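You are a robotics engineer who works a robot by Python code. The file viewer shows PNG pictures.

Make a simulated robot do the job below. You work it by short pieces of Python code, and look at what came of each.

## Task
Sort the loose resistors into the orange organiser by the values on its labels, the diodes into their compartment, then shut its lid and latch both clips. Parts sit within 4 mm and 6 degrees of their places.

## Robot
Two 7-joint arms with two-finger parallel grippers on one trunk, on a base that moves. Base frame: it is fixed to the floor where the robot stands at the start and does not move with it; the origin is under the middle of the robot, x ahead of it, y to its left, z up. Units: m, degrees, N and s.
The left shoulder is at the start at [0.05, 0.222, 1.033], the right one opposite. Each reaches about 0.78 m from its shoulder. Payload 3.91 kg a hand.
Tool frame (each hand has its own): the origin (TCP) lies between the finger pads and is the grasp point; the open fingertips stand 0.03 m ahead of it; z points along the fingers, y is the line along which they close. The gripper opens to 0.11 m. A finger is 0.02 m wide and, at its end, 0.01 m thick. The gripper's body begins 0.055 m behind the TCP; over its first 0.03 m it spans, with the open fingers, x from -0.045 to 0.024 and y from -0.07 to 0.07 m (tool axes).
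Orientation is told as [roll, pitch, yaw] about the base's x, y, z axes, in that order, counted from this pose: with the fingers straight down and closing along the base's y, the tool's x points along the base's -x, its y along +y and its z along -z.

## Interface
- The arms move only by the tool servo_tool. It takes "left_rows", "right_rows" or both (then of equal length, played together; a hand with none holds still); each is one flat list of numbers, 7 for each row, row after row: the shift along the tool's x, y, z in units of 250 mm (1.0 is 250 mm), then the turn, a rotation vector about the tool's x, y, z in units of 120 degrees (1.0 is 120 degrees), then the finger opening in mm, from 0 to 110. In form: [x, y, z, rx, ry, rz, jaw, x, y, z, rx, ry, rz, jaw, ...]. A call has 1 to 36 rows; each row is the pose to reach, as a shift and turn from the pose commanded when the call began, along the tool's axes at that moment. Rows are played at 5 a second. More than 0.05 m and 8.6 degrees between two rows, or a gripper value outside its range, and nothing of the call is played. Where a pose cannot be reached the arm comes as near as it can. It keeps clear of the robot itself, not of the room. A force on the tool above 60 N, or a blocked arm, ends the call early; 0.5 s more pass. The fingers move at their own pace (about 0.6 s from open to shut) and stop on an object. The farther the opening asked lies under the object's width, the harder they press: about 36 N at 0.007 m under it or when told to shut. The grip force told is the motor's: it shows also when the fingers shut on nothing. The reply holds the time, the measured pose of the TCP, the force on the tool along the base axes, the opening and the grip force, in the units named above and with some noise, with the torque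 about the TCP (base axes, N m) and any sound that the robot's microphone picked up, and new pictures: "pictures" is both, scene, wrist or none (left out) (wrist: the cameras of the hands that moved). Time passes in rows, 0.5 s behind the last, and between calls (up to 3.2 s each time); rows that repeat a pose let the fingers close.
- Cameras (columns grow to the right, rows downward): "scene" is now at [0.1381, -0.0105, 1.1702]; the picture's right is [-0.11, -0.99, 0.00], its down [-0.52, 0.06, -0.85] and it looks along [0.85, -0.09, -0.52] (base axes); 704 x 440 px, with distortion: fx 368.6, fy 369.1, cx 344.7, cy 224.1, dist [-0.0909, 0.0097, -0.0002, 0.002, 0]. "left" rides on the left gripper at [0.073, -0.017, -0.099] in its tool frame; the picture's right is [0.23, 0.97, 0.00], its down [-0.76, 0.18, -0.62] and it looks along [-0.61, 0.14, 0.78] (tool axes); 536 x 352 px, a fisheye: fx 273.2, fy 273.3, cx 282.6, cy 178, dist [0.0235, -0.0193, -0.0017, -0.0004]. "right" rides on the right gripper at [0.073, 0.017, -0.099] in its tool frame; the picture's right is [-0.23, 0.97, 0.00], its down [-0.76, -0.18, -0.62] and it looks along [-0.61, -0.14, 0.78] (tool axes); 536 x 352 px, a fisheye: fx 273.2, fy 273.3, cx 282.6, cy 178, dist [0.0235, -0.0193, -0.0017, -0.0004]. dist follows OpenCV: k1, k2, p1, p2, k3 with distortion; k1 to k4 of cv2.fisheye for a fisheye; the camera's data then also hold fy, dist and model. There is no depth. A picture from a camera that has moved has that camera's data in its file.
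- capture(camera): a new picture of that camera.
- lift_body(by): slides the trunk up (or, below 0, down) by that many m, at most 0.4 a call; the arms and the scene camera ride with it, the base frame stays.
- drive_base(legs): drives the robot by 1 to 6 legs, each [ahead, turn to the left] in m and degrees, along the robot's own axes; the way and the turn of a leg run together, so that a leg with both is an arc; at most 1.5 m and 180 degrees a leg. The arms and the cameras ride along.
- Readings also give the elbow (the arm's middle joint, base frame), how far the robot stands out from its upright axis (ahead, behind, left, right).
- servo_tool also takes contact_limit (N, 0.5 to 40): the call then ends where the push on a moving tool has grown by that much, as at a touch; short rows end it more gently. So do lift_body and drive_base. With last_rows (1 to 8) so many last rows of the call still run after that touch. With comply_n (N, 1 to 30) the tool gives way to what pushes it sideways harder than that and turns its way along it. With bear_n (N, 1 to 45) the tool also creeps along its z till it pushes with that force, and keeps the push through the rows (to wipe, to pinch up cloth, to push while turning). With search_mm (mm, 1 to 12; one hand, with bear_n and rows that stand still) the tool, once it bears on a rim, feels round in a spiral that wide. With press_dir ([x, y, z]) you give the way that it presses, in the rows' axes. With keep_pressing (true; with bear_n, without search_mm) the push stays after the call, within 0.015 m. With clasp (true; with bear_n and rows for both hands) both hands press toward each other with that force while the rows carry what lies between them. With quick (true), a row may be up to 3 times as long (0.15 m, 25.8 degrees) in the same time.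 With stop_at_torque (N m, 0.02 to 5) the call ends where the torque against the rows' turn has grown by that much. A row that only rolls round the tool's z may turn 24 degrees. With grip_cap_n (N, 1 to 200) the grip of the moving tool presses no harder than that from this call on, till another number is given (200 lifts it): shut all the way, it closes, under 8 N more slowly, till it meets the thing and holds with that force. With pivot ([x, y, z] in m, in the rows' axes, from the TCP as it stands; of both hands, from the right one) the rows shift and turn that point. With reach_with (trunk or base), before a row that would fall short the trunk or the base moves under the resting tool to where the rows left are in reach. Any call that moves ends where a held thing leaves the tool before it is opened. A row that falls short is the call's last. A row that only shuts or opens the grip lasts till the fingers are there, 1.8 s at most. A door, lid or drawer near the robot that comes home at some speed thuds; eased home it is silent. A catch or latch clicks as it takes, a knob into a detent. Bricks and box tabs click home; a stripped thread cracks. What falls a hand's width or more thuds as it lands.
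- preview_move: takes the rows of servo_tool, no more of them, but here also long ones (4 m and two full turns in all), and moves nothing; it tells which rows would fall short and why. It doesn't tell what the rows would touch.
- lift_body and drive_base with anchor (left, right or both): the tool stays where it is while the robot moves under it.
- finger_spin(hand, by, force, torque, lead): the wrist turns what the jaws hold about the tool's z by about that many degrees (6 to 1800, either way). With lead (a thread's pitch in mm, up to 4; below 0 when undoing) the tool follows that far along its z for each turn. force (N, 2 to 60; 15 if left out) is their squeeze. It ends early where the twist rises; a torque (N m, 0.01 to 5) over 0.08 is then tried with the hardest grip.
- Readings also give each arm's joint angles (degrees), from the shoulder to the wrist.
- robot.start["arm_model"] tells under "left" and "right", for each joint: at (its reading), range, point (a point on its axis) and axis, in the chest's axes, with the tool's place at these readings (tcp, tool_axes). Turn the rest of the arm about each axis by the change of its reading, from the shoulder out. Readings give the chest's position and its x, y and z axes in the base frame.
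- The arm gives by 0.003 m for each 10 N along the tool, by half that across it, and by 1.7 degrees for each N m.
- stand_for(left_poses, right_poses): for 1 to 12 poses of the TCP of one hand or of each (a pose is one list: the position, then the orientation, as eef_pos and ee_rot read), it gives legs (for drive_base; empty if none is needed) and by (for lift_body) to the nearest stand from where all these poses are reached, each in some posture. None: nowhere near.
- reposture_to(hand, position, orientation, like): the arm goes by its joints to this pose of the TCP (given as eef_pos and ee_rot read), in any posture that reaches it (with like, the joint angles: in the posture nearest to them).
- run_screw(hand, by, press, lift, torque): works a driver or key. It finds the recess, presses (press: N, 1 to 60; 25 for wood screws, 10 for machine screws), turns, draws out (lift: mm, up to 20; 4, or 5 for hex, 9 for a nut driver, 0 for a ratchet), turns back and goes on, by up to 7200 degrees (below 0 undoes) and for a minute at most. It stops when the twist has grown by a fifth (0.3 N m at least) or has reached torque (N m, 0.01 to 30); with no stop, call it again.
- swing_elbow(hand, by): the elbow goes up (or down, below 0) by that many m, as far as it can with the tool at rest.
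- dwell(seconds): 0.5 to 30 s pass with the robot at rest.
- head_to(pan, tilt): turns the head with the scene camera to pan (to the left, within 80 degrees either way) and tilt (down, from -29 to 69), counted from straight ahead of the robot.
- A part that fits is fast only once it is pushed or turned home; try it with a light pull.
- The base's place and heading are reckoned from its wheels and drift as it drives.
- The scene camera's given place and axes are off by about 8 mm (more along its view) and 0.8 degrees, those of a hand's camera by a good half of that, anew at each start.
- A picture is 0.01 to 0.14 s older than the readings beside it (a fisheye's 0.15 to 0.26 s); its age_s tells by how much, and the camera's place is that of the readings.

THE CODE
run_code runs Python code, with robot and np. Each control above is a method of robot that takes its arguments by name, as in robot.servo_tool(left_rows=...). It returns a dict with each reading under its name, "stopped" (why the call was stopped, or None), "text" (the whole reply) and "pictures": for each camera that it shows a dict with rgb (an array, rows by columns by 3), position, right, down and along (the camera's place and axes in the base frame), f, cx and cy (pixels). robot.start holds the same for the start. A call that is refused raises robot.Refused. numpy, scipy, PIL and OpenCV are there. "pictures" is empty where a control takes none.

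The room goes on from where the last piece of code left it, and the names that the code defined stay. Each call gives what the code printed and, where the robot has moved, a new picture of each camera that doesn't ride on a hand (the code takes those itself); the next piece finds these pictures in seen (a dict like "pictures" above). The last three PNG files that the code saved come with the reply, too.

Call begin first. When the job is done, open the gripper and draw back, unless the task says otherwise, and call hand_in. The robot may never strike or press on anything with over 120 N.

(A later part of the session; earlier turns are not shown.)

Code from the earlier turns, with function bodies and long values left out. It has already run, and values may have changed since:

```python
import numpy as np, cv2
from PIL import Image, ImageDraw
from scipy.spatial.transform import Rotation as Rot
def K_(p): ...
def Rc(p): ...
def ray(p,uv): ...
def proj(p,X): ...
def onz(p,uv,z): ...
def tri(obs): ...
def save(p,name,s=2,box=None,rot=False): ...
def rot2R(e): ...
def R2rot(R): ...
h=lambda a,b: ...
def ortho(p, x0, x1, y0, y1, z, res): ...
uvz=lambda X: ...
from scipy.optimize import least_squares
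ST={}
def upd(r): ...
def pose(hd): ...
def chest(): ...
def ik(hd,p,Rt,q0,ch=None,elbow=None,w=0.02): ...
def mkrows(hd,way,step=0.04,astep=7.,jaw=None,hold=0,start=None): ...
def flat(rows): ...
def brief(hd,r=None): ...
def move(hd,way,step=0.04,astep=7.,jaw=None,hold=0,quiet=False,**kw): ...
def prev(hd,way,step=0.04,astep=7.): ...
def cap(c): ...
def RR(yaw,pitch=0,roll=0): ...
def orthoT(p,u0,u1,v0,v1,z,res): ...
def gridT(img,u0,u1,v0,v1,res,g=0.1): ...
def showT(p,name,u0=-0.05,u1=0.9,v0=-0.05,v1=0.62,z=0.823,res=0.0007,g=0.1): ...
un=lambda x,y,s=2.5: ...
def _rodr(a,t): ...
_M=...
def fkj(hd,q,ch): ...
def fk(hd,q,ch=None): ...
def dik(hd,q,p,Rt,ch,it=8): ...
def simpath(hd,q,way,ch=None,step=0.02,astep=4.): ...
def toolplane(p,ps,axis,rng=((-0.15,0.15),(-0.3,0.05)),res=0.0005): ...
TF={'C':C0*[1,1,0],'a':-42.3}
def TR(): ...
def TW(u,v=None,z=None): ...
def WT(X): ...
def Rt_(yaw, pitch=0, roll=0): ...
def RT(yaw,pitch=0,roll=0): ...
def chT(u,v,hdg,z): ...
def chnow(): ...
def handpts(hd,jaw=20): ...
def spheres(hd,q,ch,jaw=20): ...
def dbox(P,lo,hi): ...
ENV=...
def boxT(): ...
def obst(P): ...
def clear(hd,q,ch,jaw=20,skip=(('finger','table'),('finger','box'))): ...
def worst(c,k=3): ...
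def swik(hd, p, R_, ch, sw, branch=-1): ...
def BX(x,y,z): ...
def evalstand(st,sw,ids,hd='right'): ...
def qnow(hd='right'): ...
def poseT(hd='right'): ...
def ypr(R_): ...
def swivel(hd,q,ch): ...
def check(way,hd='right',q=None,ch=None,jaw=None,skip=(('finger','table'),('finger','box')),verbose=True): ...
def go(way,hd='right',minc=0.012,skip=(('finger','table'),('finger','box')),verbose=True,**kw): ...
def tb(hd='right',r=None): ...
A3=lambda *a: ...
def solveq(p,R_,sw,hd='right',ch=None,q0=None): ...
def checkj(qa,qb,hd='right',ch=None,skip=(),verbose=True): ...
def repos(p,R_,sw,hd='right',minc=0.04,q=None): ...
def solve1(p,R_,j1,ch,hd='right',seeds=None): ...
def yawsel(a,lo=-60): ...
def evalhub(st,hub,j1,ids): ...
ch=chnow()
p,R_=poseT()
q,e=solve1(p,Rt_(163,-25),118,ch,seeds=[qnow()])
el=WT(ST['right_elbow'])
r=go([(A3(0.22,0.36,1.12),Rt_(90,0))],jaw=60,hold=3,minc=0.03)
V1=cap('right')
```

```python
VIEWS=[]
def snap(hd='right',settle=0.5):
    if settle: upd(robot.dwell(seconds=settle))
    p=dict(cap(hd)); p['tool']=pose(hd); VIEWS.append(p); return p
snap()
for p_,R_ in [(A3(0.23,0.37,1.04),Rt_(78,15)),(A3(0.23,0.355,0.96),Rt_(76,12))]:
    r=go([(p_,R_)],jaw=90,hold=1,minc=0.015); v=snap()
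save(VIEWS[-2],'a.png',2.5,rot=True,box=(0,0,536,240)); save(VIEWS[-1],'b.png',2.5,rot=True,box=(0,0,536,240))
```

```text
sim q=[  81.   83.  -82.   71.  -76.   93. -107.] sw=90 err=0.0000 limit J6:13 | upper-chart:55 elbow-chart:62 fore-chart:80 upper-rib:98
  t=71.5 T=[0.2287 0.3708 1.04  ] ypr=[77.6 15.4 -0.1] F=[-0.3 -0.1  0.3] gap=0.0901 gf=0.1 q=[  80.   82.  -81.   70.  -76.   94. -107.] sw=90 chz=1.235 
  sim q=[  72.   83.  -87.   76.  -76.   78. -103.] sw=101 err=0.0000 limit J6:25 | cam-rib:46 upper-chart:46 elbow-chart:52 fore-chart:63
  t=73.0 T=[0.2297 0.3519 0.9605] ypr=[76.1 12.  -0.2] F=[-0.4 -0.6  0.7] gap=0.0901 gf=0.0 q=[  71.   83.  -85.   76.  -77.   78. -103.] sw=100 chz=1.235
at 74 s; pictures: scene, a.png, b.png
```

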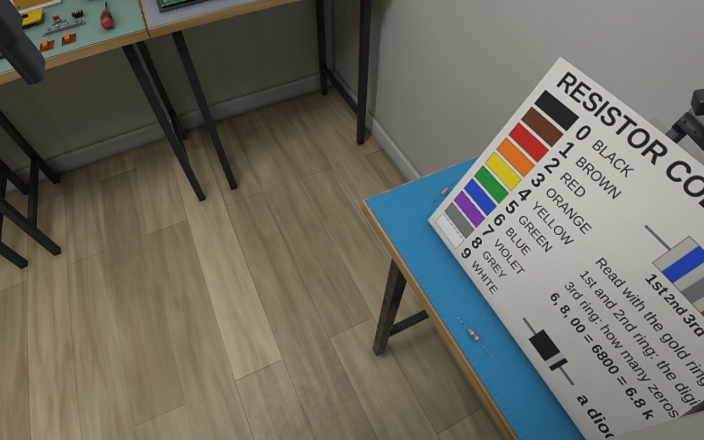

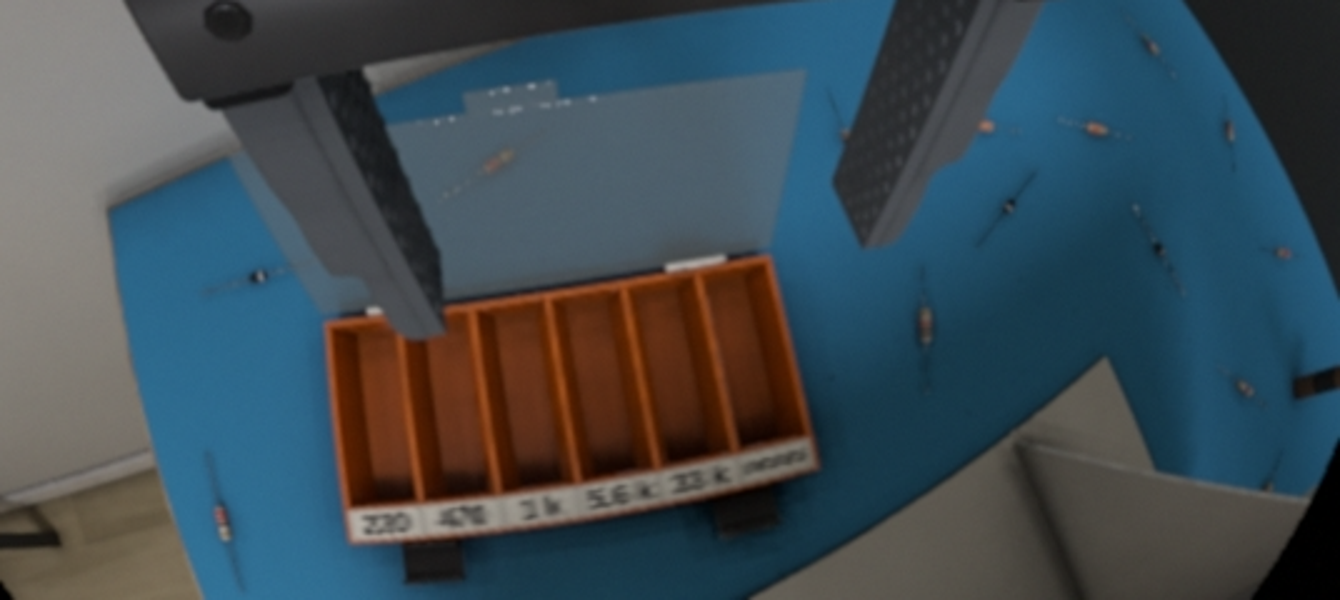

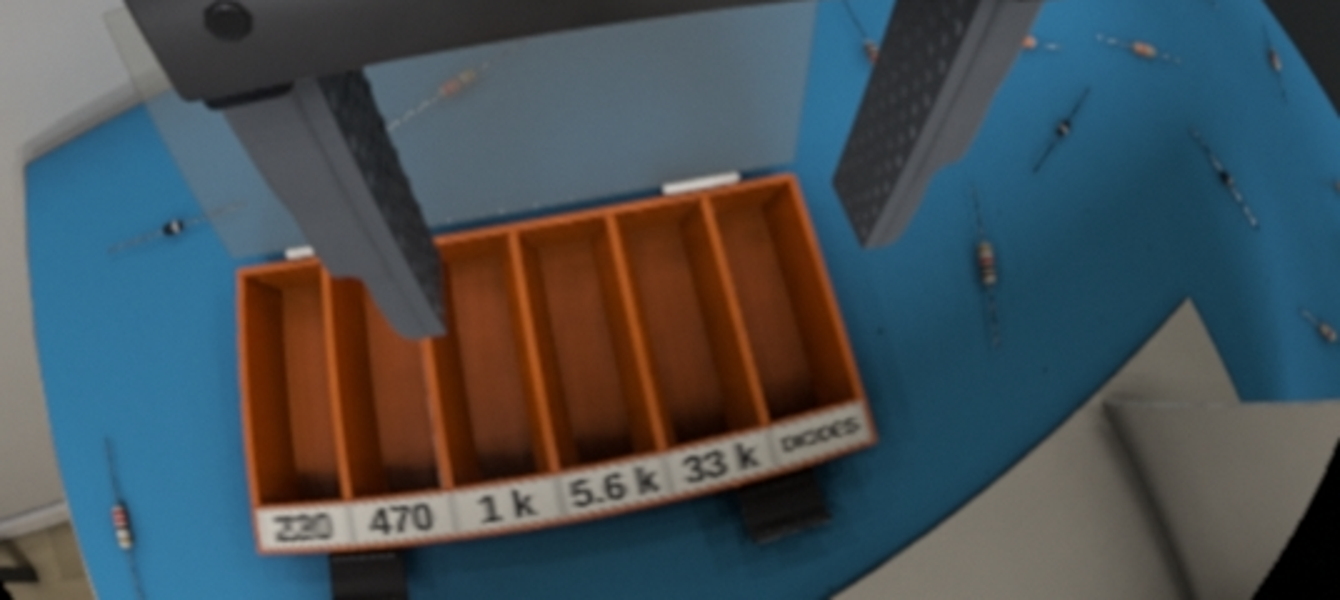

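```python
r=go([(A3(0.25,0.36,1.03),Rt_(76,0)),(A3(0.43,0.37,1.0),Rt_(76,0))],jaw=90,hold=1,minc=0.02); snap()
for p_,R_ in [(A3(0.47,0.38,0.96),Rt_(20,0)),(A3(0.50,0.38,0.97),Rt_(-35,10)),(A3(0.50,0.38,0.99),Rt_(-90,0)),(A3(0.49,0.39,0.98),Rt_(-160,0))]:
    r=go([(p_,R_)],jaw=90,hold=1,minc=0.02); v=snap()
def mosaic(ims,cols):
    while len(ims)%cols: ims=ims+[np.zeros_like(ims[0])]
    return np.vstack([np.hstack(ims[i:i+cols]) for i in range(0,len(ims),cols)])
Image.fromarray(mosaic([gridT(orthoT(v,0,0.8,0.1,0.6,0.823,0.0012),0,0.8,0.1,0.6,0.0012) for v in VIEWS[2:]],2)).save('a.png')
```

```text
sim q=[  75.  118.  -91.  100.  -85.   74. -112.] sw=105 err=0.0000 limit J6:28 | finger-lid:44 cam-rib:46 upper-chart:50 cam-chart:51
  t=75.6 T=[0.4265 0.3731 0.9991] ypr=[76.2  0.   0.1] F=[0.2 0.1 0.2] gap=0.0901 gf=0.0 q=[  73.  117.  -91.   99.  -85.   73. -112.] sw=106 chz=1.236 
  sim q=[ 72. 119. -99.  95. -83.  64. -63.] sw=114 err=0.0000 limit J2:28 | finger-lid:43 cam-rib:55 cam-chart:58 fore-chart:84
  t=78.2 T=[0.4739 0.378  0.9612] ypr=[19.6  0.   0.2] F=[-0.4 -0.3  0.5] gap=0.0901 gf=0.1 q=[ 71. 120. -99.  96. -82.  64. -63.] sw=114 chz=1.233 
  sim q=[  72.  129. -101.   99.  -79.   54.  -17.] sw=115 err=0.0000 limit J2:18 | fore-chart:84 hand-rib:86 hand-chart:90 finger-rib:94
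  t=80.8 T=[0.4982 0.3794 0.9693] ypr=[-35.   10.1   0.2] F=[-0.6 -0.  -0.1] gap=0.0901 gf=0.0 q=[  74.  129. -102.   99.  -80.   55.  -16.] sw=114 chz=1.233 
  sim q=[ 65. 125. -93.  96. -77.  65.  41.] sw=117 err=0.0000 limit J2:18 | fore-chart:87 hand-rib:90 cam-wall:91 hand-chart:91
  t=83.5 T=[0.5006 0.3791 0.9895] ypr=[-90.1   0.2   0. ] F=[ 0.8 -0.1  0.6] gap=0.0901 gf=0.1 q=[ 65. 125. -94.  96. -78.  65.  41.] sw=117 chz=1.233 
  sim q=[ 59. 121. -92.  93. -74.  61. 110.] sw=122 err=0.0000 limit J2:23 | cam-wall:92 finger-lid:95 hand-chart:103 hand-rib:105
  t=86.7 T=[0.4877 0.3909 0.9806] ypr=[-160.4   -0.2    0.1] F=[ 0.3  0.3 -0.1] gap=0.0901 gf=0.1 q=[ 58. 121. -92.  92. -74.  61. 110.] sw=122 chz=1.237
at 87 s; pictures: scene, a.png
```

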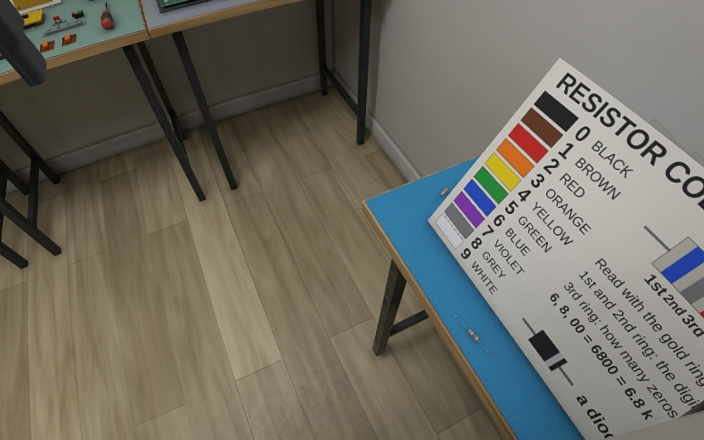

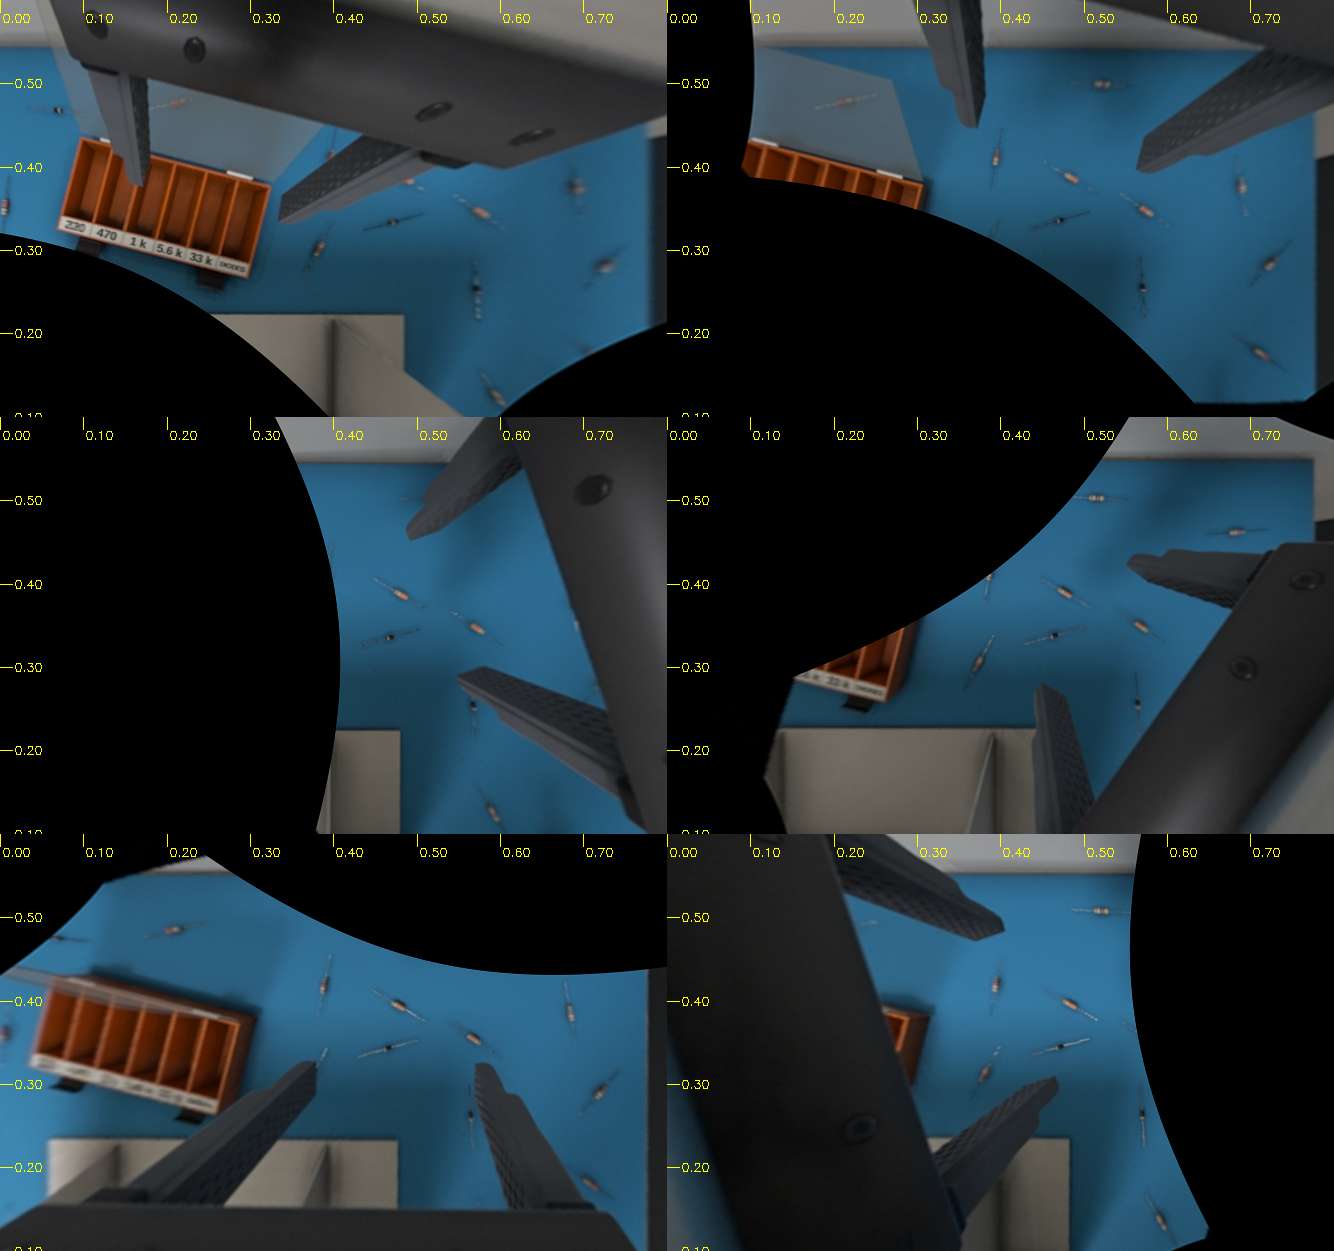

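```python
lib7=r'''
CAL={'right':np.zeros(6),'left':np.zeros(6)}
def fix(p,hd='right',c=None):
    c=CAL[hd] if c is None else c
    Rn=Rc(p); Rn=Rot.from_matrix(Rn).as_matrix(); R2=Rn@Rot.from_rotvec(c[3:]).as_matrix()
    q=dict(p); q['position']=p['position']+Rn@c[:3]; q['right'],q['down'],q['along']=R2.T; return q
def patch(p,c,ang=0,L=0.1,Wd=0.1,res=0.0004,z=None):
    a=np.radians(ang); e1=np.array([np.cos(a),np.sin(a),0]); e2=np.array([-np.sin(a),np.cos(a),0])
    xs=np.arange(-L/2,L/2+1e-9,res); ys=np.arange(Wd/2,-Wd/2-1e-9,-res); Xg,Yg=np.meshgrid(xs,ys)
    c=np.array([c[0],c[1],c[2] if z is None else z])
    P=c+Xg[...,None]*e1+Yg[...,None]*e2
    uv=proj(p,TW(P.reshape(-1,3))).astype(np.float32)
    return cv2.remap(p['rgb'],uv[:,0].reshape(Xg.shape),uv[:,1].reshape(Xg.shape),cv2.INTER_CUBIC),P
def blob(p,c,rad=0.016,res=0.0004):
    im,P=patch(p,c,0,0.06,0.06,res); f=im.astype(float); b=f[...,2]-f[...,0]
    valid=f.sum(2)>0
    if valid.mean()<0.5: return None
    bg=np.percentile(b[valid],60)
    if bg<15: return None
    d=cv2.GaussianBlur(1-b/bg,(0,0),1.5); m=((d>0.55)).astype(np.uint8)
    m=cv2.morphologyEx(m,cv2.MORPH_OPEN,cv2.getStructuringElement(cv2.MORPH_ELLIPSE,(7,7)))
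    n,lab,st,cen=cv2.connectedComponentsWithStats(m); best=None
    for i in range(1,n):
        area=st[i,4]*res*res*1e6
        if area<15 or area>260: continue
        x,y,w,hh=st[i,:4]
        if x==0 or y==0 or x+w>=m.shape[1] or y+hh>=m.shape[0]: continue
        X=P[lab==i].mean(0); dist=np.linalg.norm(X[:2]-np.array(c[:2]))
        if dist<rad and (best is None or dist<best[1]): best=(X,dist,area)
    return best
'''
open('lib7.py','w').write(lib7); exec(lib7)
guess={2:(0.008,0.358),3:(0.07,0.47),5:(0.392,0.413),6:(0.381,0.307),7:(0.467,0.338),8:(0.481,0.39),9:(0.52,0.502),10:(0.569,0.35),11:(0.567,0.257),12:(0.684,0.462),13:(0.688,0.38),14:(0.722,0.285),15:(0.71,0.177),16:(0.591,0.13)}
OBS=[]
for k,v in enumerate(VIEWS):
    got=[]
    for i,g in guess.items():
        b=blob(v,(*g,0.823))
        if b is not None and np.linalg.norm(TW(b[0])-v['position'])<0.5: OBS.append((k,i,proj(v,TW(b[0])))); got.append(i)
    print(k,got)
ids=sorted({o[1] for o in OBS})
def resid(x):
    c=x[:6]; z=x[6]; XY=x[7:].reshape(-1,2); FV=[fix(v,c=c) for v in VIEWS]
    return np.r_[np.concatenate([proj(FV[k],TW(*XY[ids.index(i)],z))-uv for k,i,uv in OBS]),c[:3]/0.01,c[3:]/0.015]
s=least_squares(resid,np.r_[np.zeros(6),0.823,np.array([guess[i] for i in ids]).ravel()],loss='soft_l1',f_scale=0.7,x_scale=0.001)
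print(s.x[:3],np.degrees(s.x[3:6]),s.x[6]); rr=resid(s.x)[:-6].reshape(-1,2); print('rms',np.sqrt((rr**2).mean()),np.median(np.abs(rr)))
print(np.sqrt(np.diag(np.linalg.inv(s.jac.T@s.jac)))[:7]*0.6)
for k in range(len(VIEWS)): print(k,rr[[o[0]==k for o in OBS]].mean(0).round(2),np.abs(rr[[o[0]==k for o in OBS]]).max().round(1))
print({i:tuple(xy.round(4)) for i,xy in zip(ids,s.x[7:].reshape(-1,2))})
```

```text
0 [2, 3, 5, 6, 7, 8]
1 [2, 3, 6, 7]
2 [2, 3, 6, 7, 10, 11]
3 [5, 7, 8, 9, 10, 11, 13, 14, 15]
4 [7, 8, 10, 11, 16]
5 [6, 7, 8, 9, 10, 11, 12]
6 [5, 7, 8, 10, 11, 13, 14, 15]
7 [5, 6, 7, 8, 9, 11, 16]
[ 0.0042  0.002  -0.0001] [-0.064   0.2249 -0.4266] 0.8236109007633796
rms 0.3531296693691171 0.26188936728787837
[0.0006 0.001  0.0014 0.0026 0.0019 0.0018 0.0017]
0 [ 0.3  -0.03] 0.5
1 [0.07 0.42] 0.6
2 [-0.21 -0.08] 0.6
3 [-0.4   0.18] 0.9
4 [ 0.   -0.56] 0.8
5 [ 0.11 -0.26] 0.7
6 [ 0.11 -0.04] 0.5
7 [0.14 0.3 ] 0.7
{2: (np.float64(0.0029), np.float64(0.3535)), 3: (np.float64(0.0654), np.float64(0.4699)), 5: (np.float64(0.3918), np.float64(0.4146)), 6: (np.float64(0.3789), np.float64(0.3063)), 7: (np.float64(0.4683), np.float64(0.3397)), 8: (np.float64(0.4819), np.float64(0.3917)), 9: (np.float64(0.5188), np.float64(0.5047)), 10: (np.float64(0.573), np.float64(0.352)), 11: (np.float64(0.5696), np.float64(0.2586)), 12: (np.float64(0.6866), np.float64(0.4658)), 13: (np.float64(0.6879), np.float64(0.3836)), 14: (np.float64(0.724), np.float64(0.2899)), 15: (np.float64(0.7134), np.float64(0.1807)), 16: (np.float64(0.5946), np.float64(0.1306))}
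at 87 s; pictures: none, as the robot has not moved
```

```python
CAL['right']=s.x[:6].copy()
XY={i:xy.copy() for i,xy in zip(ids,s.x[7:].reshape(-1,2))}
save(VIEWS[6],'a.png',2.5,rot=True,box=(0,0,536,240)); save(VIEWS[7],'b.png',2.5,rot=True,box=(0,0,536,240)); save(VIEWS[3],'c.png',2.5,rot=True,box=(0,0,536,240))
```

```text
at 87 s; pictures: a.png, b.png, c.png
```

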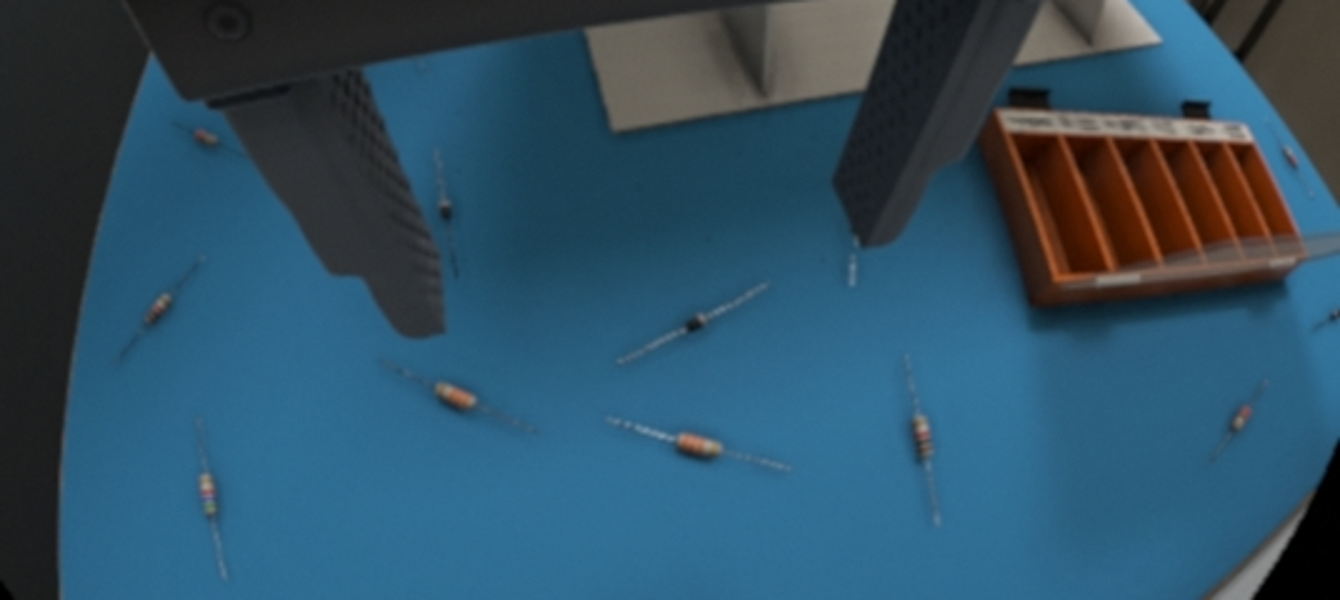

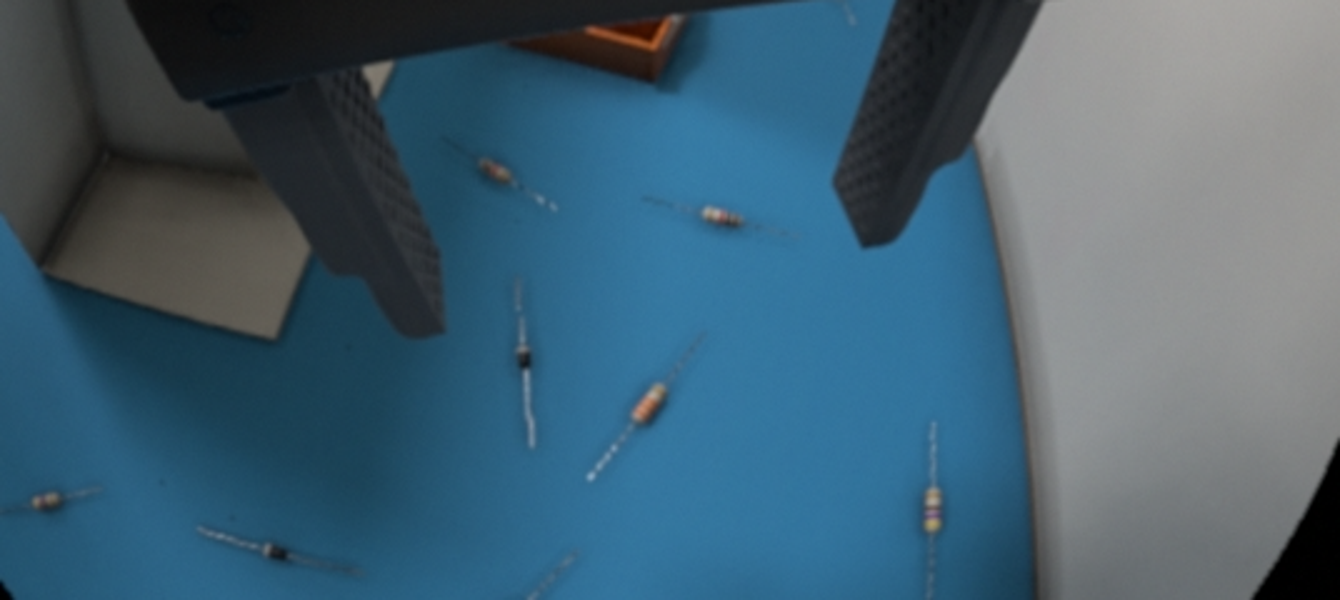

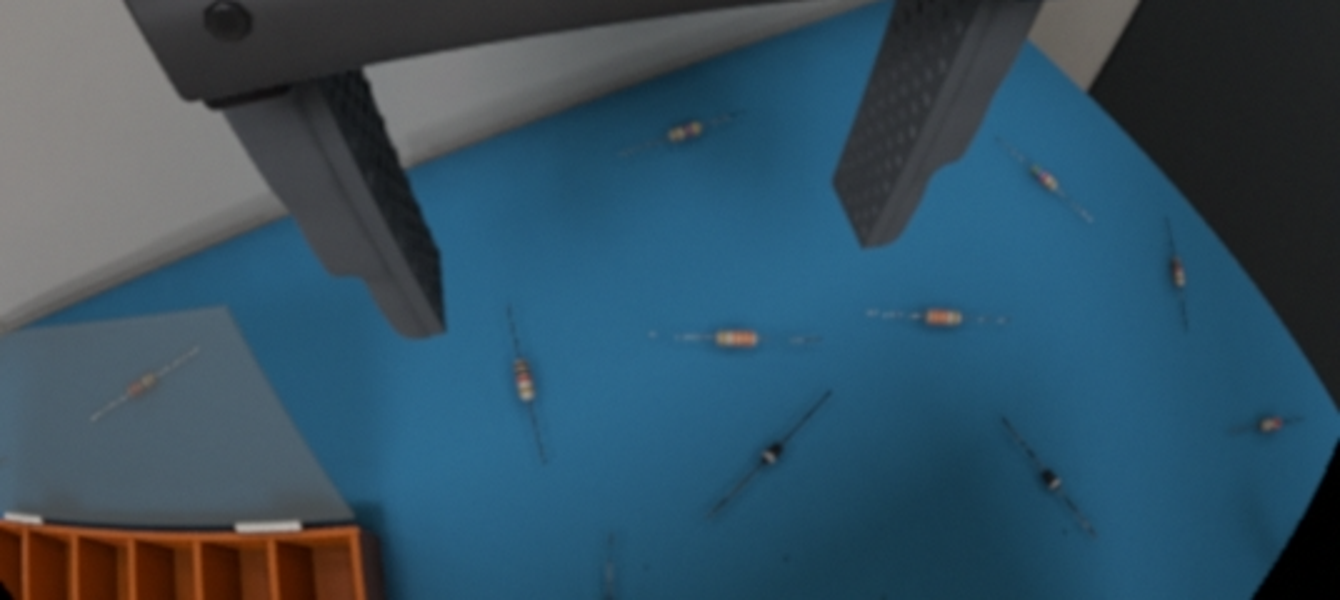

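```python
FV=[fix(v) for v in VIEWS]
c240=lambda x,y:(536-x/2.5-0.5,240-y/2.5-0.5); c352=lambda x,y:(536-x/2.5-0.5,352-y/2.5-0.5)
def T3(name,*obs):
    X,e=tri([(FV[k],(c352 if k==0 else c240)(x,y)) for k,x,y in obs]); print(name,WT(X).round(4),e); return X
PB={}
PB['BL']=T3('BL',(0,413,688),(1,325,322),(2,237,270),(6,1305,258))
PB['BR']=T3('BR',(0,787,699),(1,771,256),(2,794,173),(6,1056,286),(3,359,528),(7,655,52))
PB['FL']=T3('FL',(0,388,864),(1,350,544),(2,258,554),(6,1247,123))
PB['FR']=T3('FR',(1,819,469),(2,877,440),(6,995,108))
PB['BRb']=T3('BRbottom',(6,1034,306),(7,655,82))
PB['lidTR']=T3('lidTR',(0,821,545),(1,806,70),(3,227,305))
PB['lidTL']=T3('lidTL',(0,372,540),(2,104,12))
PB['footR']=T3('footR',(0,1088,826),(1,1105,357),(2,1188,297),(6,614,132),(7,275,340))
PB['ribR']=T3('ribR',(1,1022,442),(2,1110,402),(6,768,97))
PB['cornerBL']=T3('cornerBL',(0,243,560),(1,110,209),(2,27,163))
PB['clipR1']=T3('clipR outer right',(1,781,524),(2,830,520),(6,1009,90))
PB['clipR2']=T3('clipR outer left',(1,718,537),(2,752,543),(6,1048,90))
PB['clipL1']=T3('clipL outer right',(1,465,577),(6,1183,102))
PB['clipL2']=T3('clipL outer left',(1,405,584),(6,1210,102))
z0=0.8206
for nm,k,xy in [('footL',6,(1163,42)),('ribL',6,(1092,44)),('chartBR',7,(42,270)),('cornerBR',0,(1138,386)),('backedge',7,(1035,560)),('backedge2',7,(977,140))]:
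    print(nm,WT(onz(FV[k],(c352 if k==0 else c240)(*xy),z0)).round(4))
```

```text
BL [0.1021 0.4267 0.8445] [0.9, 0.5, 1.7, 2.0]
BR [0.3106 0.3755 0.8451] [0.6, 1.5, 0.3, 1.8, 0.6, 0.9]
FL [0.0776 0.3259 0.848 ] [0.7, 0.7, 0.8, 0.5]
FR [0.2848 0.2744 0.8472] [0.8, 0.7, 0.2]
BRbottom [0.3064 0.3754 0.8191] [0.8, 0.8]
lidTR [0.321  0.4176 0.9467] [1.1, 1.0, 0.1]
lidTL [0.1157 0.4628 0.9534] [0.5, 0.5]
footR [0.4815 0.229  0.8232] [1.1, 1.2, 0.4, 0.6, 0.7]
ribR [0.3971 0.2227 0.8275] [1.7, 1.0, 2.7]
cornerBL [-0.0267  0.5463  0.8243] [0.6, 0.7, 0.4]
clipR outer right [0.2591 0.2578 0.8391] [0.4, 0.1, 0.3]
clipR outer left [0.2314 0.2649 0.8398] [1.3, 0.3, 1.2]
clipL outer right [0.12   0.2936 0.8401] [0.3, 0.3]
clipL outer left [0.0928 0.2997 0.8418] [0.1, 0.1]
footL [0.0555 0.2242 0.8206]
ribL [0.1377 0.2166 0.8206]
chartBR [0.4809 0.0549 0.8206]
cornerBR [0.7783 0.552  0.8206]
backedge [0.5413 0.551  0.8206]
backedge2 [0.3266 0.5524 0.8206]
at 87 s; pictures: none, as the robot has not moved
```

```python
TF['C']=TW(-0.024,-0.018,0)
for i in XY: XY[i]=XY[i]+[0.024,0.018]
cb=np.mean([WT(PB[k]) for k in('BL','BR','FL','FR')],0); print(cb)
ENV.update(zt=0.8206,wall=0.572,ch_u=(0.076,0.508),ch_b=0.071,ch_t=(0.218,1.10),ribs=(0.162,0.421),box_c=tuple(cb[:2]),box_a=-13.9,box_L=0.214,box_D=0.104,box_H=0.026,lid=112.,cap=(0.685,0.095))
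def ticks(im,L,Wd,res,g=0.01,full=False):
    im=im.copy(); H,W_=im.shape[:2]
    for x in np.arange(-np.floor(L/2/g)*g,L/2,g):
        i=int(round((x+L/2)/res)); cv2.line(im,(i,0),(i,H if full else 8),(255,255,0),1)
        if round(x/g)%2==0: cv2.putText(im,f'{x*1000:.0f}',(i-8,20),0,0.38,(255,255,0),1)
    for y in np.arange(-np.floor(Wd/2/g)*g,Wd/2,g):
        i=int(round((Wd/2-y)/res)); cv2.line(im,(0,i),(W_ if full else 8,i),(255,255,0),1)
        if round(y/g)%2==0: cv2.putText(im,f'{y*1000:.0f}',(10,i+4),0,0.38,(255,255,0),1)
    return im
ims=[ticks(patch(FV[k],cb,-13.9,0.25,0.15,0.0002,z=0.8466)[0],0.25,0.15,0.0002) for k in (2,)]
Image.fromarray(np.vstack(ims)).save('a.png')
ims=[ticks(patch(FV[k],(*XY[i],0.8236),a,0.1,0.03,0.0001)[0],0.1,0.03,0.0001) for k,i,a in [(6,7,15),(6,8,147),(7,5,84)]]
Image.fromarray(np.vstack(ims)).save('b.png')
```

```text
[0.2178 0.3686 0.8462]
at 87 s; pictures: a.png, b.png
```

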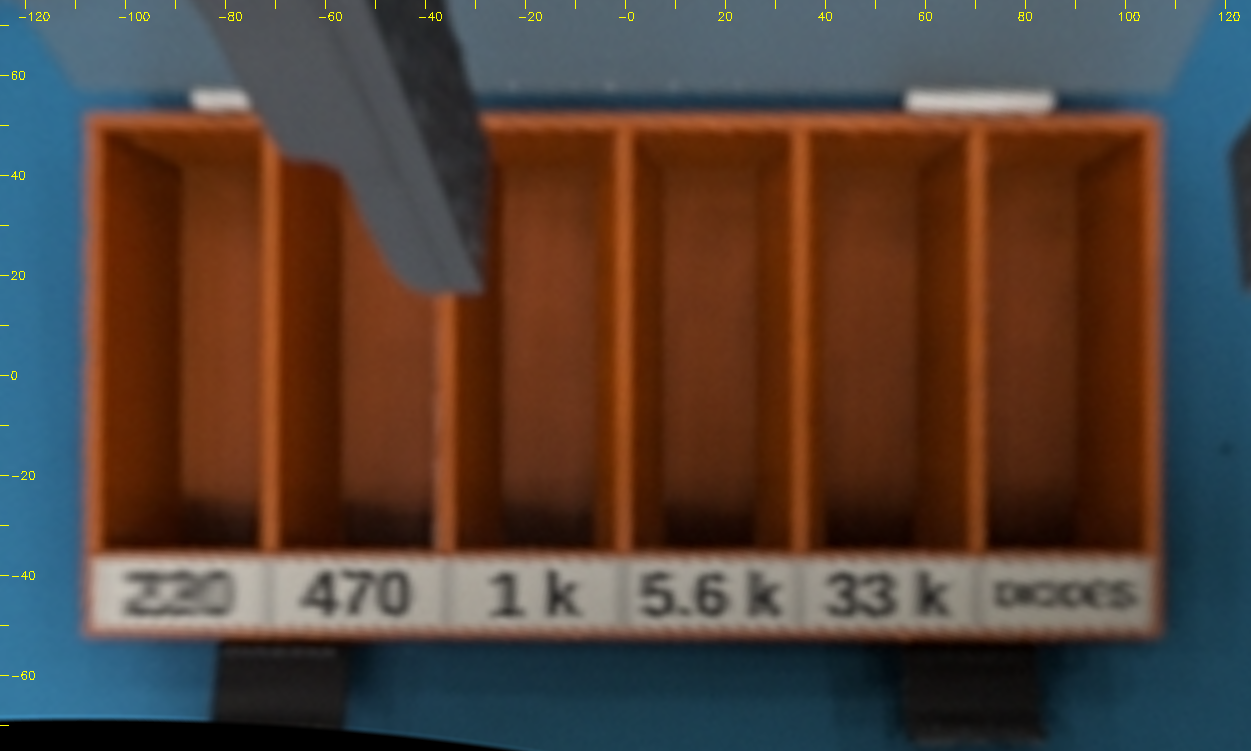

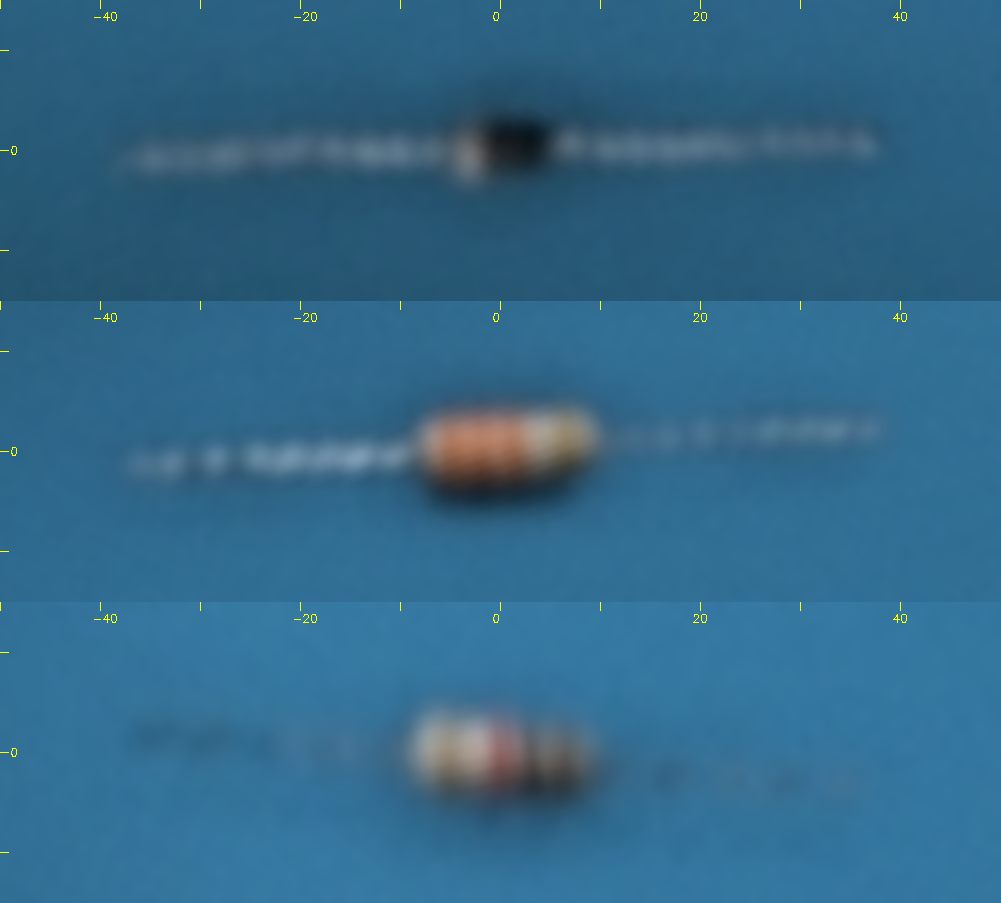

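```python
lib8=r'''
def selfmotion(q,j1,hd='right',ch=None):
    ch=chnow() if ch is None else ch
    p,R_,_=fk(hd,q,ch); lo,hi=_M[hd][5].T; q=q.copy(); path=[q.copy()]; prevn=None
    for _ in range(150):
        if abs(q[0]-j1)<1: break
        J=fkj(hd,q,ch)[3]; n=np.linalg.svd(J)[2][-1]
        if prevn is None:
            n=n*np.sign(n[0])*np.sign(j1-q[0])
        else: n=n*np.sign(n@prevn)
        if n[0]*np.sign(j1-q[0])<0.02: break
        prevn=n; qn,e=dik(hd,q+n*min(2.,abs(q[0]-j1)/abs(n[0])),p,R_,ch,it=4)
        if (np.minimum(qn-lo,hi-qn)<5).any() and np.minimum(qn-lo,hi-qn).min()<np.minimum(q-lo,hi-q).min(): break
        q=qn; path.append(q.copy())
    return path
def setj1(j1,hd='right',minc=0.02):
    path=selfmotion(qnow(hd),j1,hd); q=path[-1]; p,R_=poseT(hd)
    if np.abs(q-qnow(hd)).max()<3: return
    return repos(p,R_,None,hd,minc=minc,q=q)
'''
open('lib8.py','w').write(lib8); exec(lib8)
r=go([(A3(0.50,0.38,0.98),Rt_(-40,0)),(A3(0.44,0.36,0.98),Rt_(76,0))],jaw=20,hold=1,minc=0.02,astep=8)
r=setj1(100)
```

```text
sim q=[  70.  117.  -92.  106.  -86.   68. -106.] sw=110 err=0.0000 limit J2:24 | cam-rib:30 cam-chart:43 cam-wall:79 hand-rib:82
  t=93.9 T=[0.44   0.3603 0.9818] ypr=[76.2 -0.2  0. ] F=[ 0.4 -0.   0.3] gap=0.0199 gf=0.1 q=[  70.  118.  -93.  106.  -87.   68. -106.] sw=110 chz=1.237 
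  simj q=[ 100.  120. -107.  106.  -97.   83. -106.] sw=91 zmin=0.980 | cam-rib:29 cam-chart:43 fore-chart:72 hand-rib:87
  t=95.5 T=[0.4403 0.3595 0.981 ] ypr=[76.  -0.1  0. ] F=[ 0.5 -0.1  0. ] gap=0.0199 gf=0.0 q=[ 100.  120. -108.  106.  -98.   83. -106.] sw=91 chz=1.238
at 96 s; pictures: scene
```

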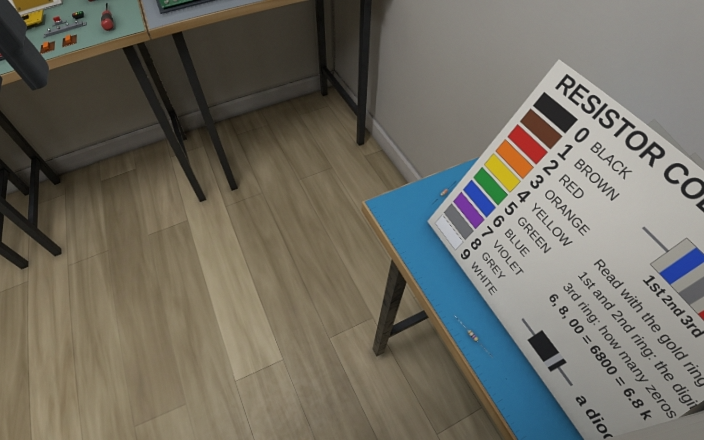

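```python
CX=[-0.0883,-0.053,-0.0177,0.0177,0.053,0.0883]; YB=76.1
r=go([(A3(0.38,0.35,0.94),Rt_(YB)),(BX(0.07,0.0,0.085),Rt_(YB))],jaw=70,hold=1); snap()
r=go([(BX(-0.02,0.0,0.085),Rt_(YB))],jaw=70,hold=1); snap()
r=setj1(110)
r=go([(BX(-0.075,-0.025,0.078),Rt_(YB,8))],jaw=70,hold=1); snap()
ims=[ticks(patch(fix(v),cb,-13.9,0.25,0.15,0.00035,z=0.8466)[0],0.25,0.15,0.00035) for v in VIEWS[-3:]]
Image.fromarray(mosaic(ims,2)).save('a.png')
for v in VIEWS[-3:]: print((WT(fix(v)['position'])-BX(0,0,0.026))@boxT()[1])
```

```text
sim q=[ 100.   87. -128.   91.  -90.   62.  -89.] sw=111 err=0.0000 limit J3:19 | cam-rib:32 cam-chart:43 finger-lid:44 hand-lid:51
  t=97.1 T=[0.2848 0.352  0.9031] ypr=[76.  -0.1  0.1] F=[ 0.6  0.8 -0.4] gap=0.0698 gf=0.0 q=[  96.   87. -124.   91.  -90.   62.  -89.] sw=111 chz=1.236 
  sim q=[  92.   69. -122.   71.  -78.   62.  -94.] sw=116 err=0.0000 limit J3:24 | cam-rib:34 finger-lid:49 hand-lid:51 upper-chart:60
  t=98.7 T=[0.199  0.3737 0.9062] ypr=[76.5  0.1 -0.1] F=[ 0.1 -0.7  0. ] gap=0.0698 gf=0.0 q=[  91.   69. -120.   71.  -80.   62.  -94.] sw=115 chz=1.236 
  simj q=[ 103.   65. -141.   72.  -69.   56.  -96.] sw=126 zmin=0.905 | finger-box:28 cam-rib:33 finger-lid:51 hand-lid:53
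  t=100.3 T=[0.1991 0.374  0.9071] ypr=[76.5  0.1  0. ] F=[-0.9  0.1  0. ] gap=0.0698 gf=0.1 q=[  94.   68. -127.   71.  -76.   60.  -95.] sw=119 chz=1.241 
  sim q=[  85.   55. -120.   51.  -60.   64. -106.] sw=121 err=0.0000 limit J3:22 | cam-rib:39 upper-chart:49 fore-chart:51 elbow-chart:52
  t=101.3 T=[0.1378 0.3641 0.899 ] ypr=[76.1  7.9 -0.1] F=[ 0.1  1.1 -0.2] gap=0.0698 gf=0.1 q=[  84.   56. -117.   51.  -63.   66. -105.] sw=118 chz=1.236 
[ 0.0466 -0.0717  0.1583]
[-0.0397 -0.0718  0.1598]
[-0.0976 -0.0811  0.1604]
at 102 s; pictures: scene, a.png
```

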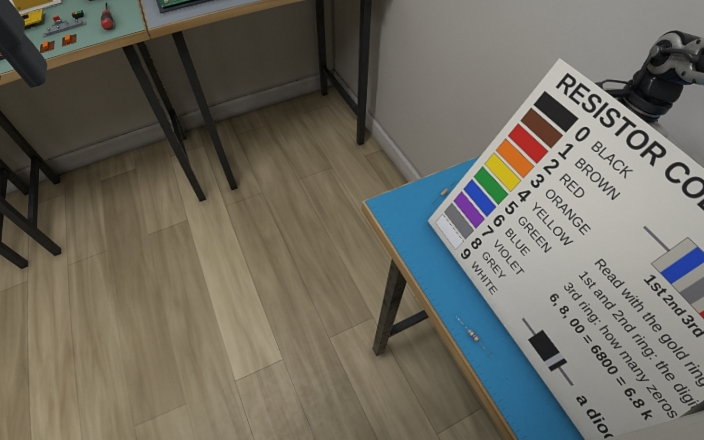

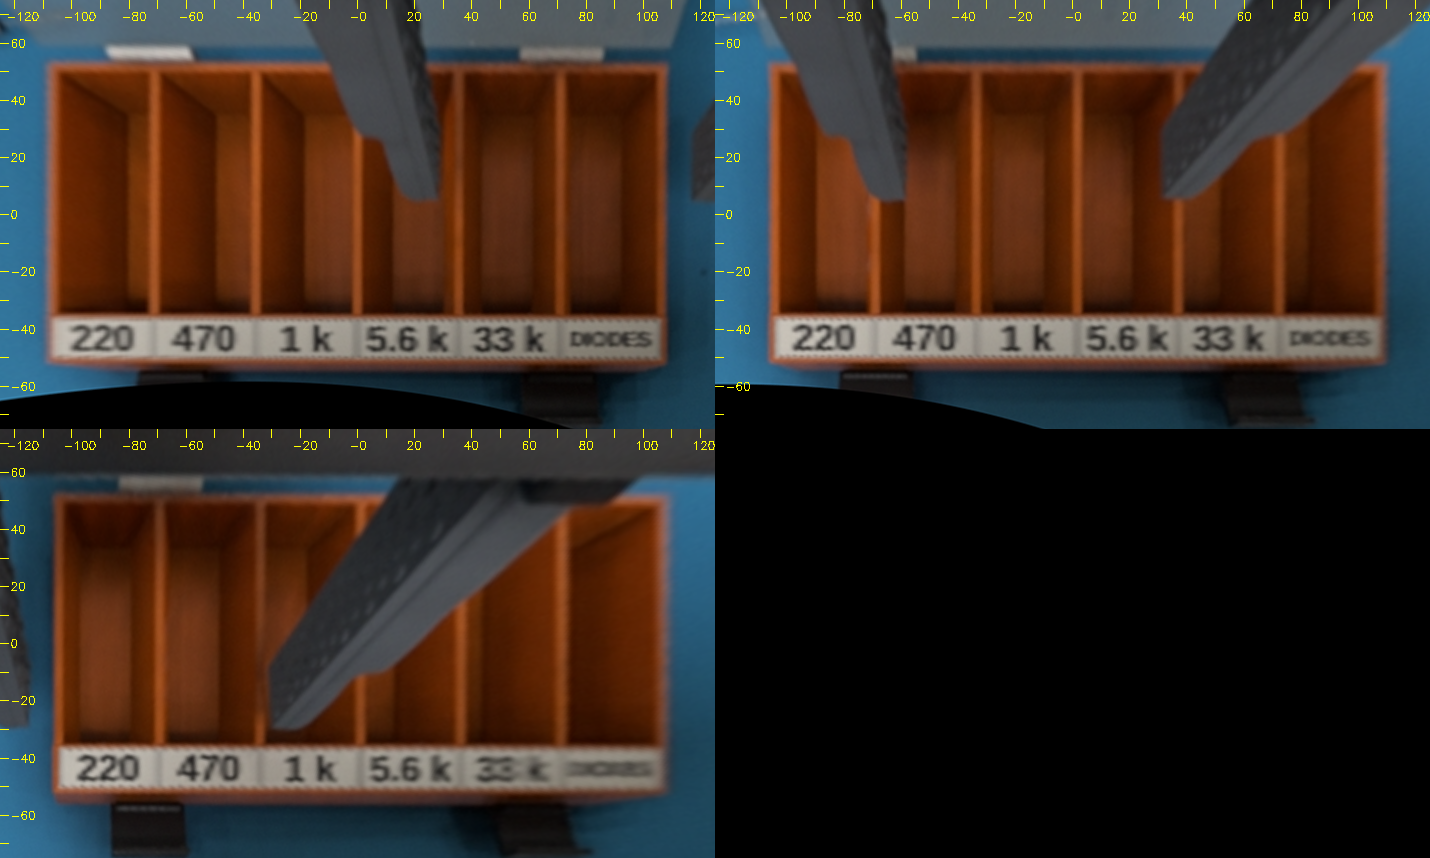

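```python
lib9=r'''
ZT=0.8206
ANG={1:109,2:85,3:175,4:15,5:81,6:65,7:16,8:149,9:0,10:145,11:92,12:7,13:98,14:48,15:145,16:120,17:20,18:8}
DIO={3,7,11}
def snapn(n=3,hd='right',settle=0.5):
    if settle: upd(robot.dwell(seconds=settle))
    ps=[cap(hd) for _ in range(n)]; p=dict(ps[-1])
    p['rgb']=np.mean([a['rgb'].astype(float) for a in ps],0).round().astype(np.uint8)
    for k in('position','right','down','along'): p[k]=np.mean([a[k] for a in ps],0)
    p['tool']=poseT(hd); return fix(p,hd)
def axisfit(v,c,a0,span=20):
    best=[]
    for a in np.arange(a0-span,a0+span+.1,1.0):
        im,_=patch(v,c,a,0.074,0.008,0.0005); g=im.astype(float)
        xs=np.abs(np.linspace(-0.037,0.037,g.shape[1]))>0.013
        mid=g[7:10].mean(0); sa=g[1:4].mean(0); sb=g[13:16].mean(0)
        d=np.abs(mid-(sa+sb)/2).sum(1)-np.abs(sa-sb).sum(1)*0.5
        best.append((np.clip(d[xs],0,40).mean(),a))
    sc=np.array([b[0] for b in best]); k=sc.argmax(); w=np.clip(sc-0.8*sc[k],0,None); w[np.abs(np.arange(len(sc))-k)>4]=0
    return float((w*np.array([b[1] for b in best])).sum()/w.sum()),float(sc[k])
def zoomband(v,c,a,L=0.03,Wd=0.014):
    im,_=patch(v,c,a,L,Wd,0.00006); f=im.astype(float)
    f=f+1.2*(f-cv2.GaussianBlur(f,(0,0),14))
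    H,W_=f.shape[:2]; core=f[H//2-30:H//2+30,W_//2-140:W_//2+140]
    return np.clip(f*min(3,225/np.percentile(core,97)),0,255).astype(np.uint8)
def measure(i,v=None,name='m.png'):
    v=snapn() if v is None else v
    zc=ZT+(0.0027 if i in DIO else 0.0033)
    b=blob(v,(*XY[i],zc))
    if b is None: raise RuntimeError('not found')
    a,sc=axisfit(v,b[0],ANG[i])
    print(f'  part {i}: {b[0].round(4)} moved {(b[0][:2]-XY[i]).round(4)} area {b[2]:.0f} angle {a:.1f} (was {ANG[i]:.1f}) score {sc:.1f}')
    XY[i]=b[0][:2].copy(); ANG[i]=a
    im=ticks(patch(v,b[0],a,0.1,0.028,0.0002)[0],0.1,0.028,0.0002); z=zoomband(v,b[0],a)
    w=min(im.shape[1],z.shape[1]); out=np.vstack([im[:,:w],z[:,:w]]); cv2.putText(out,f'#{i}',(5,out.shape[0]-8),0,0.7,(255,255,255),2)
    if name: Image.fromarray(out).save(name)
    return v,out
def fine(p,R_,hd='right',tol=0.0007,n=3,**kw):
    for _ in range(n):
        upd(robot.dwell(seconds=0.5)); a,b=poseT(hd)
        if np.linalg.norm(a-p)<tol and np.degrees(np.linalg.norm(Rot.from_matrix(b.T@R_).as_rotvec()))<0.7: break
        move(hd,[(TW(p),TR()@R_)],quiet=True,hold=1,step=0.01,**kw)
'''
open('lib9.py','w').write(lib9); exec(lib9)
r=go([(BX(-0.05,-0.01,0.10),Rt_(YB)),(BX(0.07,-0.005,0.11),Rt_(YB))],jaw=30,hold=0)
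r=setj1(92)
r=go([(A3(0.42,0.37,0.94),Rt_(60)),(A3(*XY[8],0.92),Rt_(-31)),(A3(*XY[8],ZT+0.045),)],jaw=30,hold=1)
v,_=measure(8); save(v,'right.png',2.5,rot=True,box=(100,0,436,200))
```

```text
sim q=[ 103.   89. -125.   94.  -92.   68.  -88.] sw=106 err=0.0000 limit J3:21 | cam-rib:27 cam-chart:50 upper-chart:55 fore-chart:60
  t=103.5 T=[0.2854 0.3415 0.9271] ypr=[76.2  0.   0.1] F=[-0.1 -0.2  0.2] gap=0.0299 gf=0.2 q=[  99.   90. -122.   95.  -92.   67.  -87.] sw=106 chz=1.236 
  simj q=[  92.   90. -115.   95.  -92.   67.  -87.] sw=106 zmin=0.927 | cam-chart:47 finger-box:51 upper-chart:62 fore-chart:62
  t=104.1 T=[0.285  0.3414 0.9273] ypr=[76.2  0.1 -0. ] F=[-0.2 -1.1 -0.2] gap=0.0299 gf=0.1 q=[  99.   90. -122.   95.  -92.   67.  -87.] sw=106 chz=1.236 
  sim q=[ 107.  118. -132.   83.  -95.   63.  -17.] sw=105 err=0.0000 limit J3:15 | finger-lid:38 cam-chart:51 hand-lid:52 fore-chart:54
  t=108.4 T=[0.5056 0.4119 0.8648] ypr=[-30.8   0.2  -0.1] F=[-0.5  0.2 -0.4] gap=0.0299 gf=0.0 q=[ 107.  117. -132.   82.  -94.   62.  -17.] sw=106 chz=1.236 
  part 8: [0.5048 0.4095 0.8239] moved [-0.0011 -0.0002] area 210 angle 150.4 (was 149.0) score 24.5
at 109 s; pictures: scene, m.png, right.png
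```

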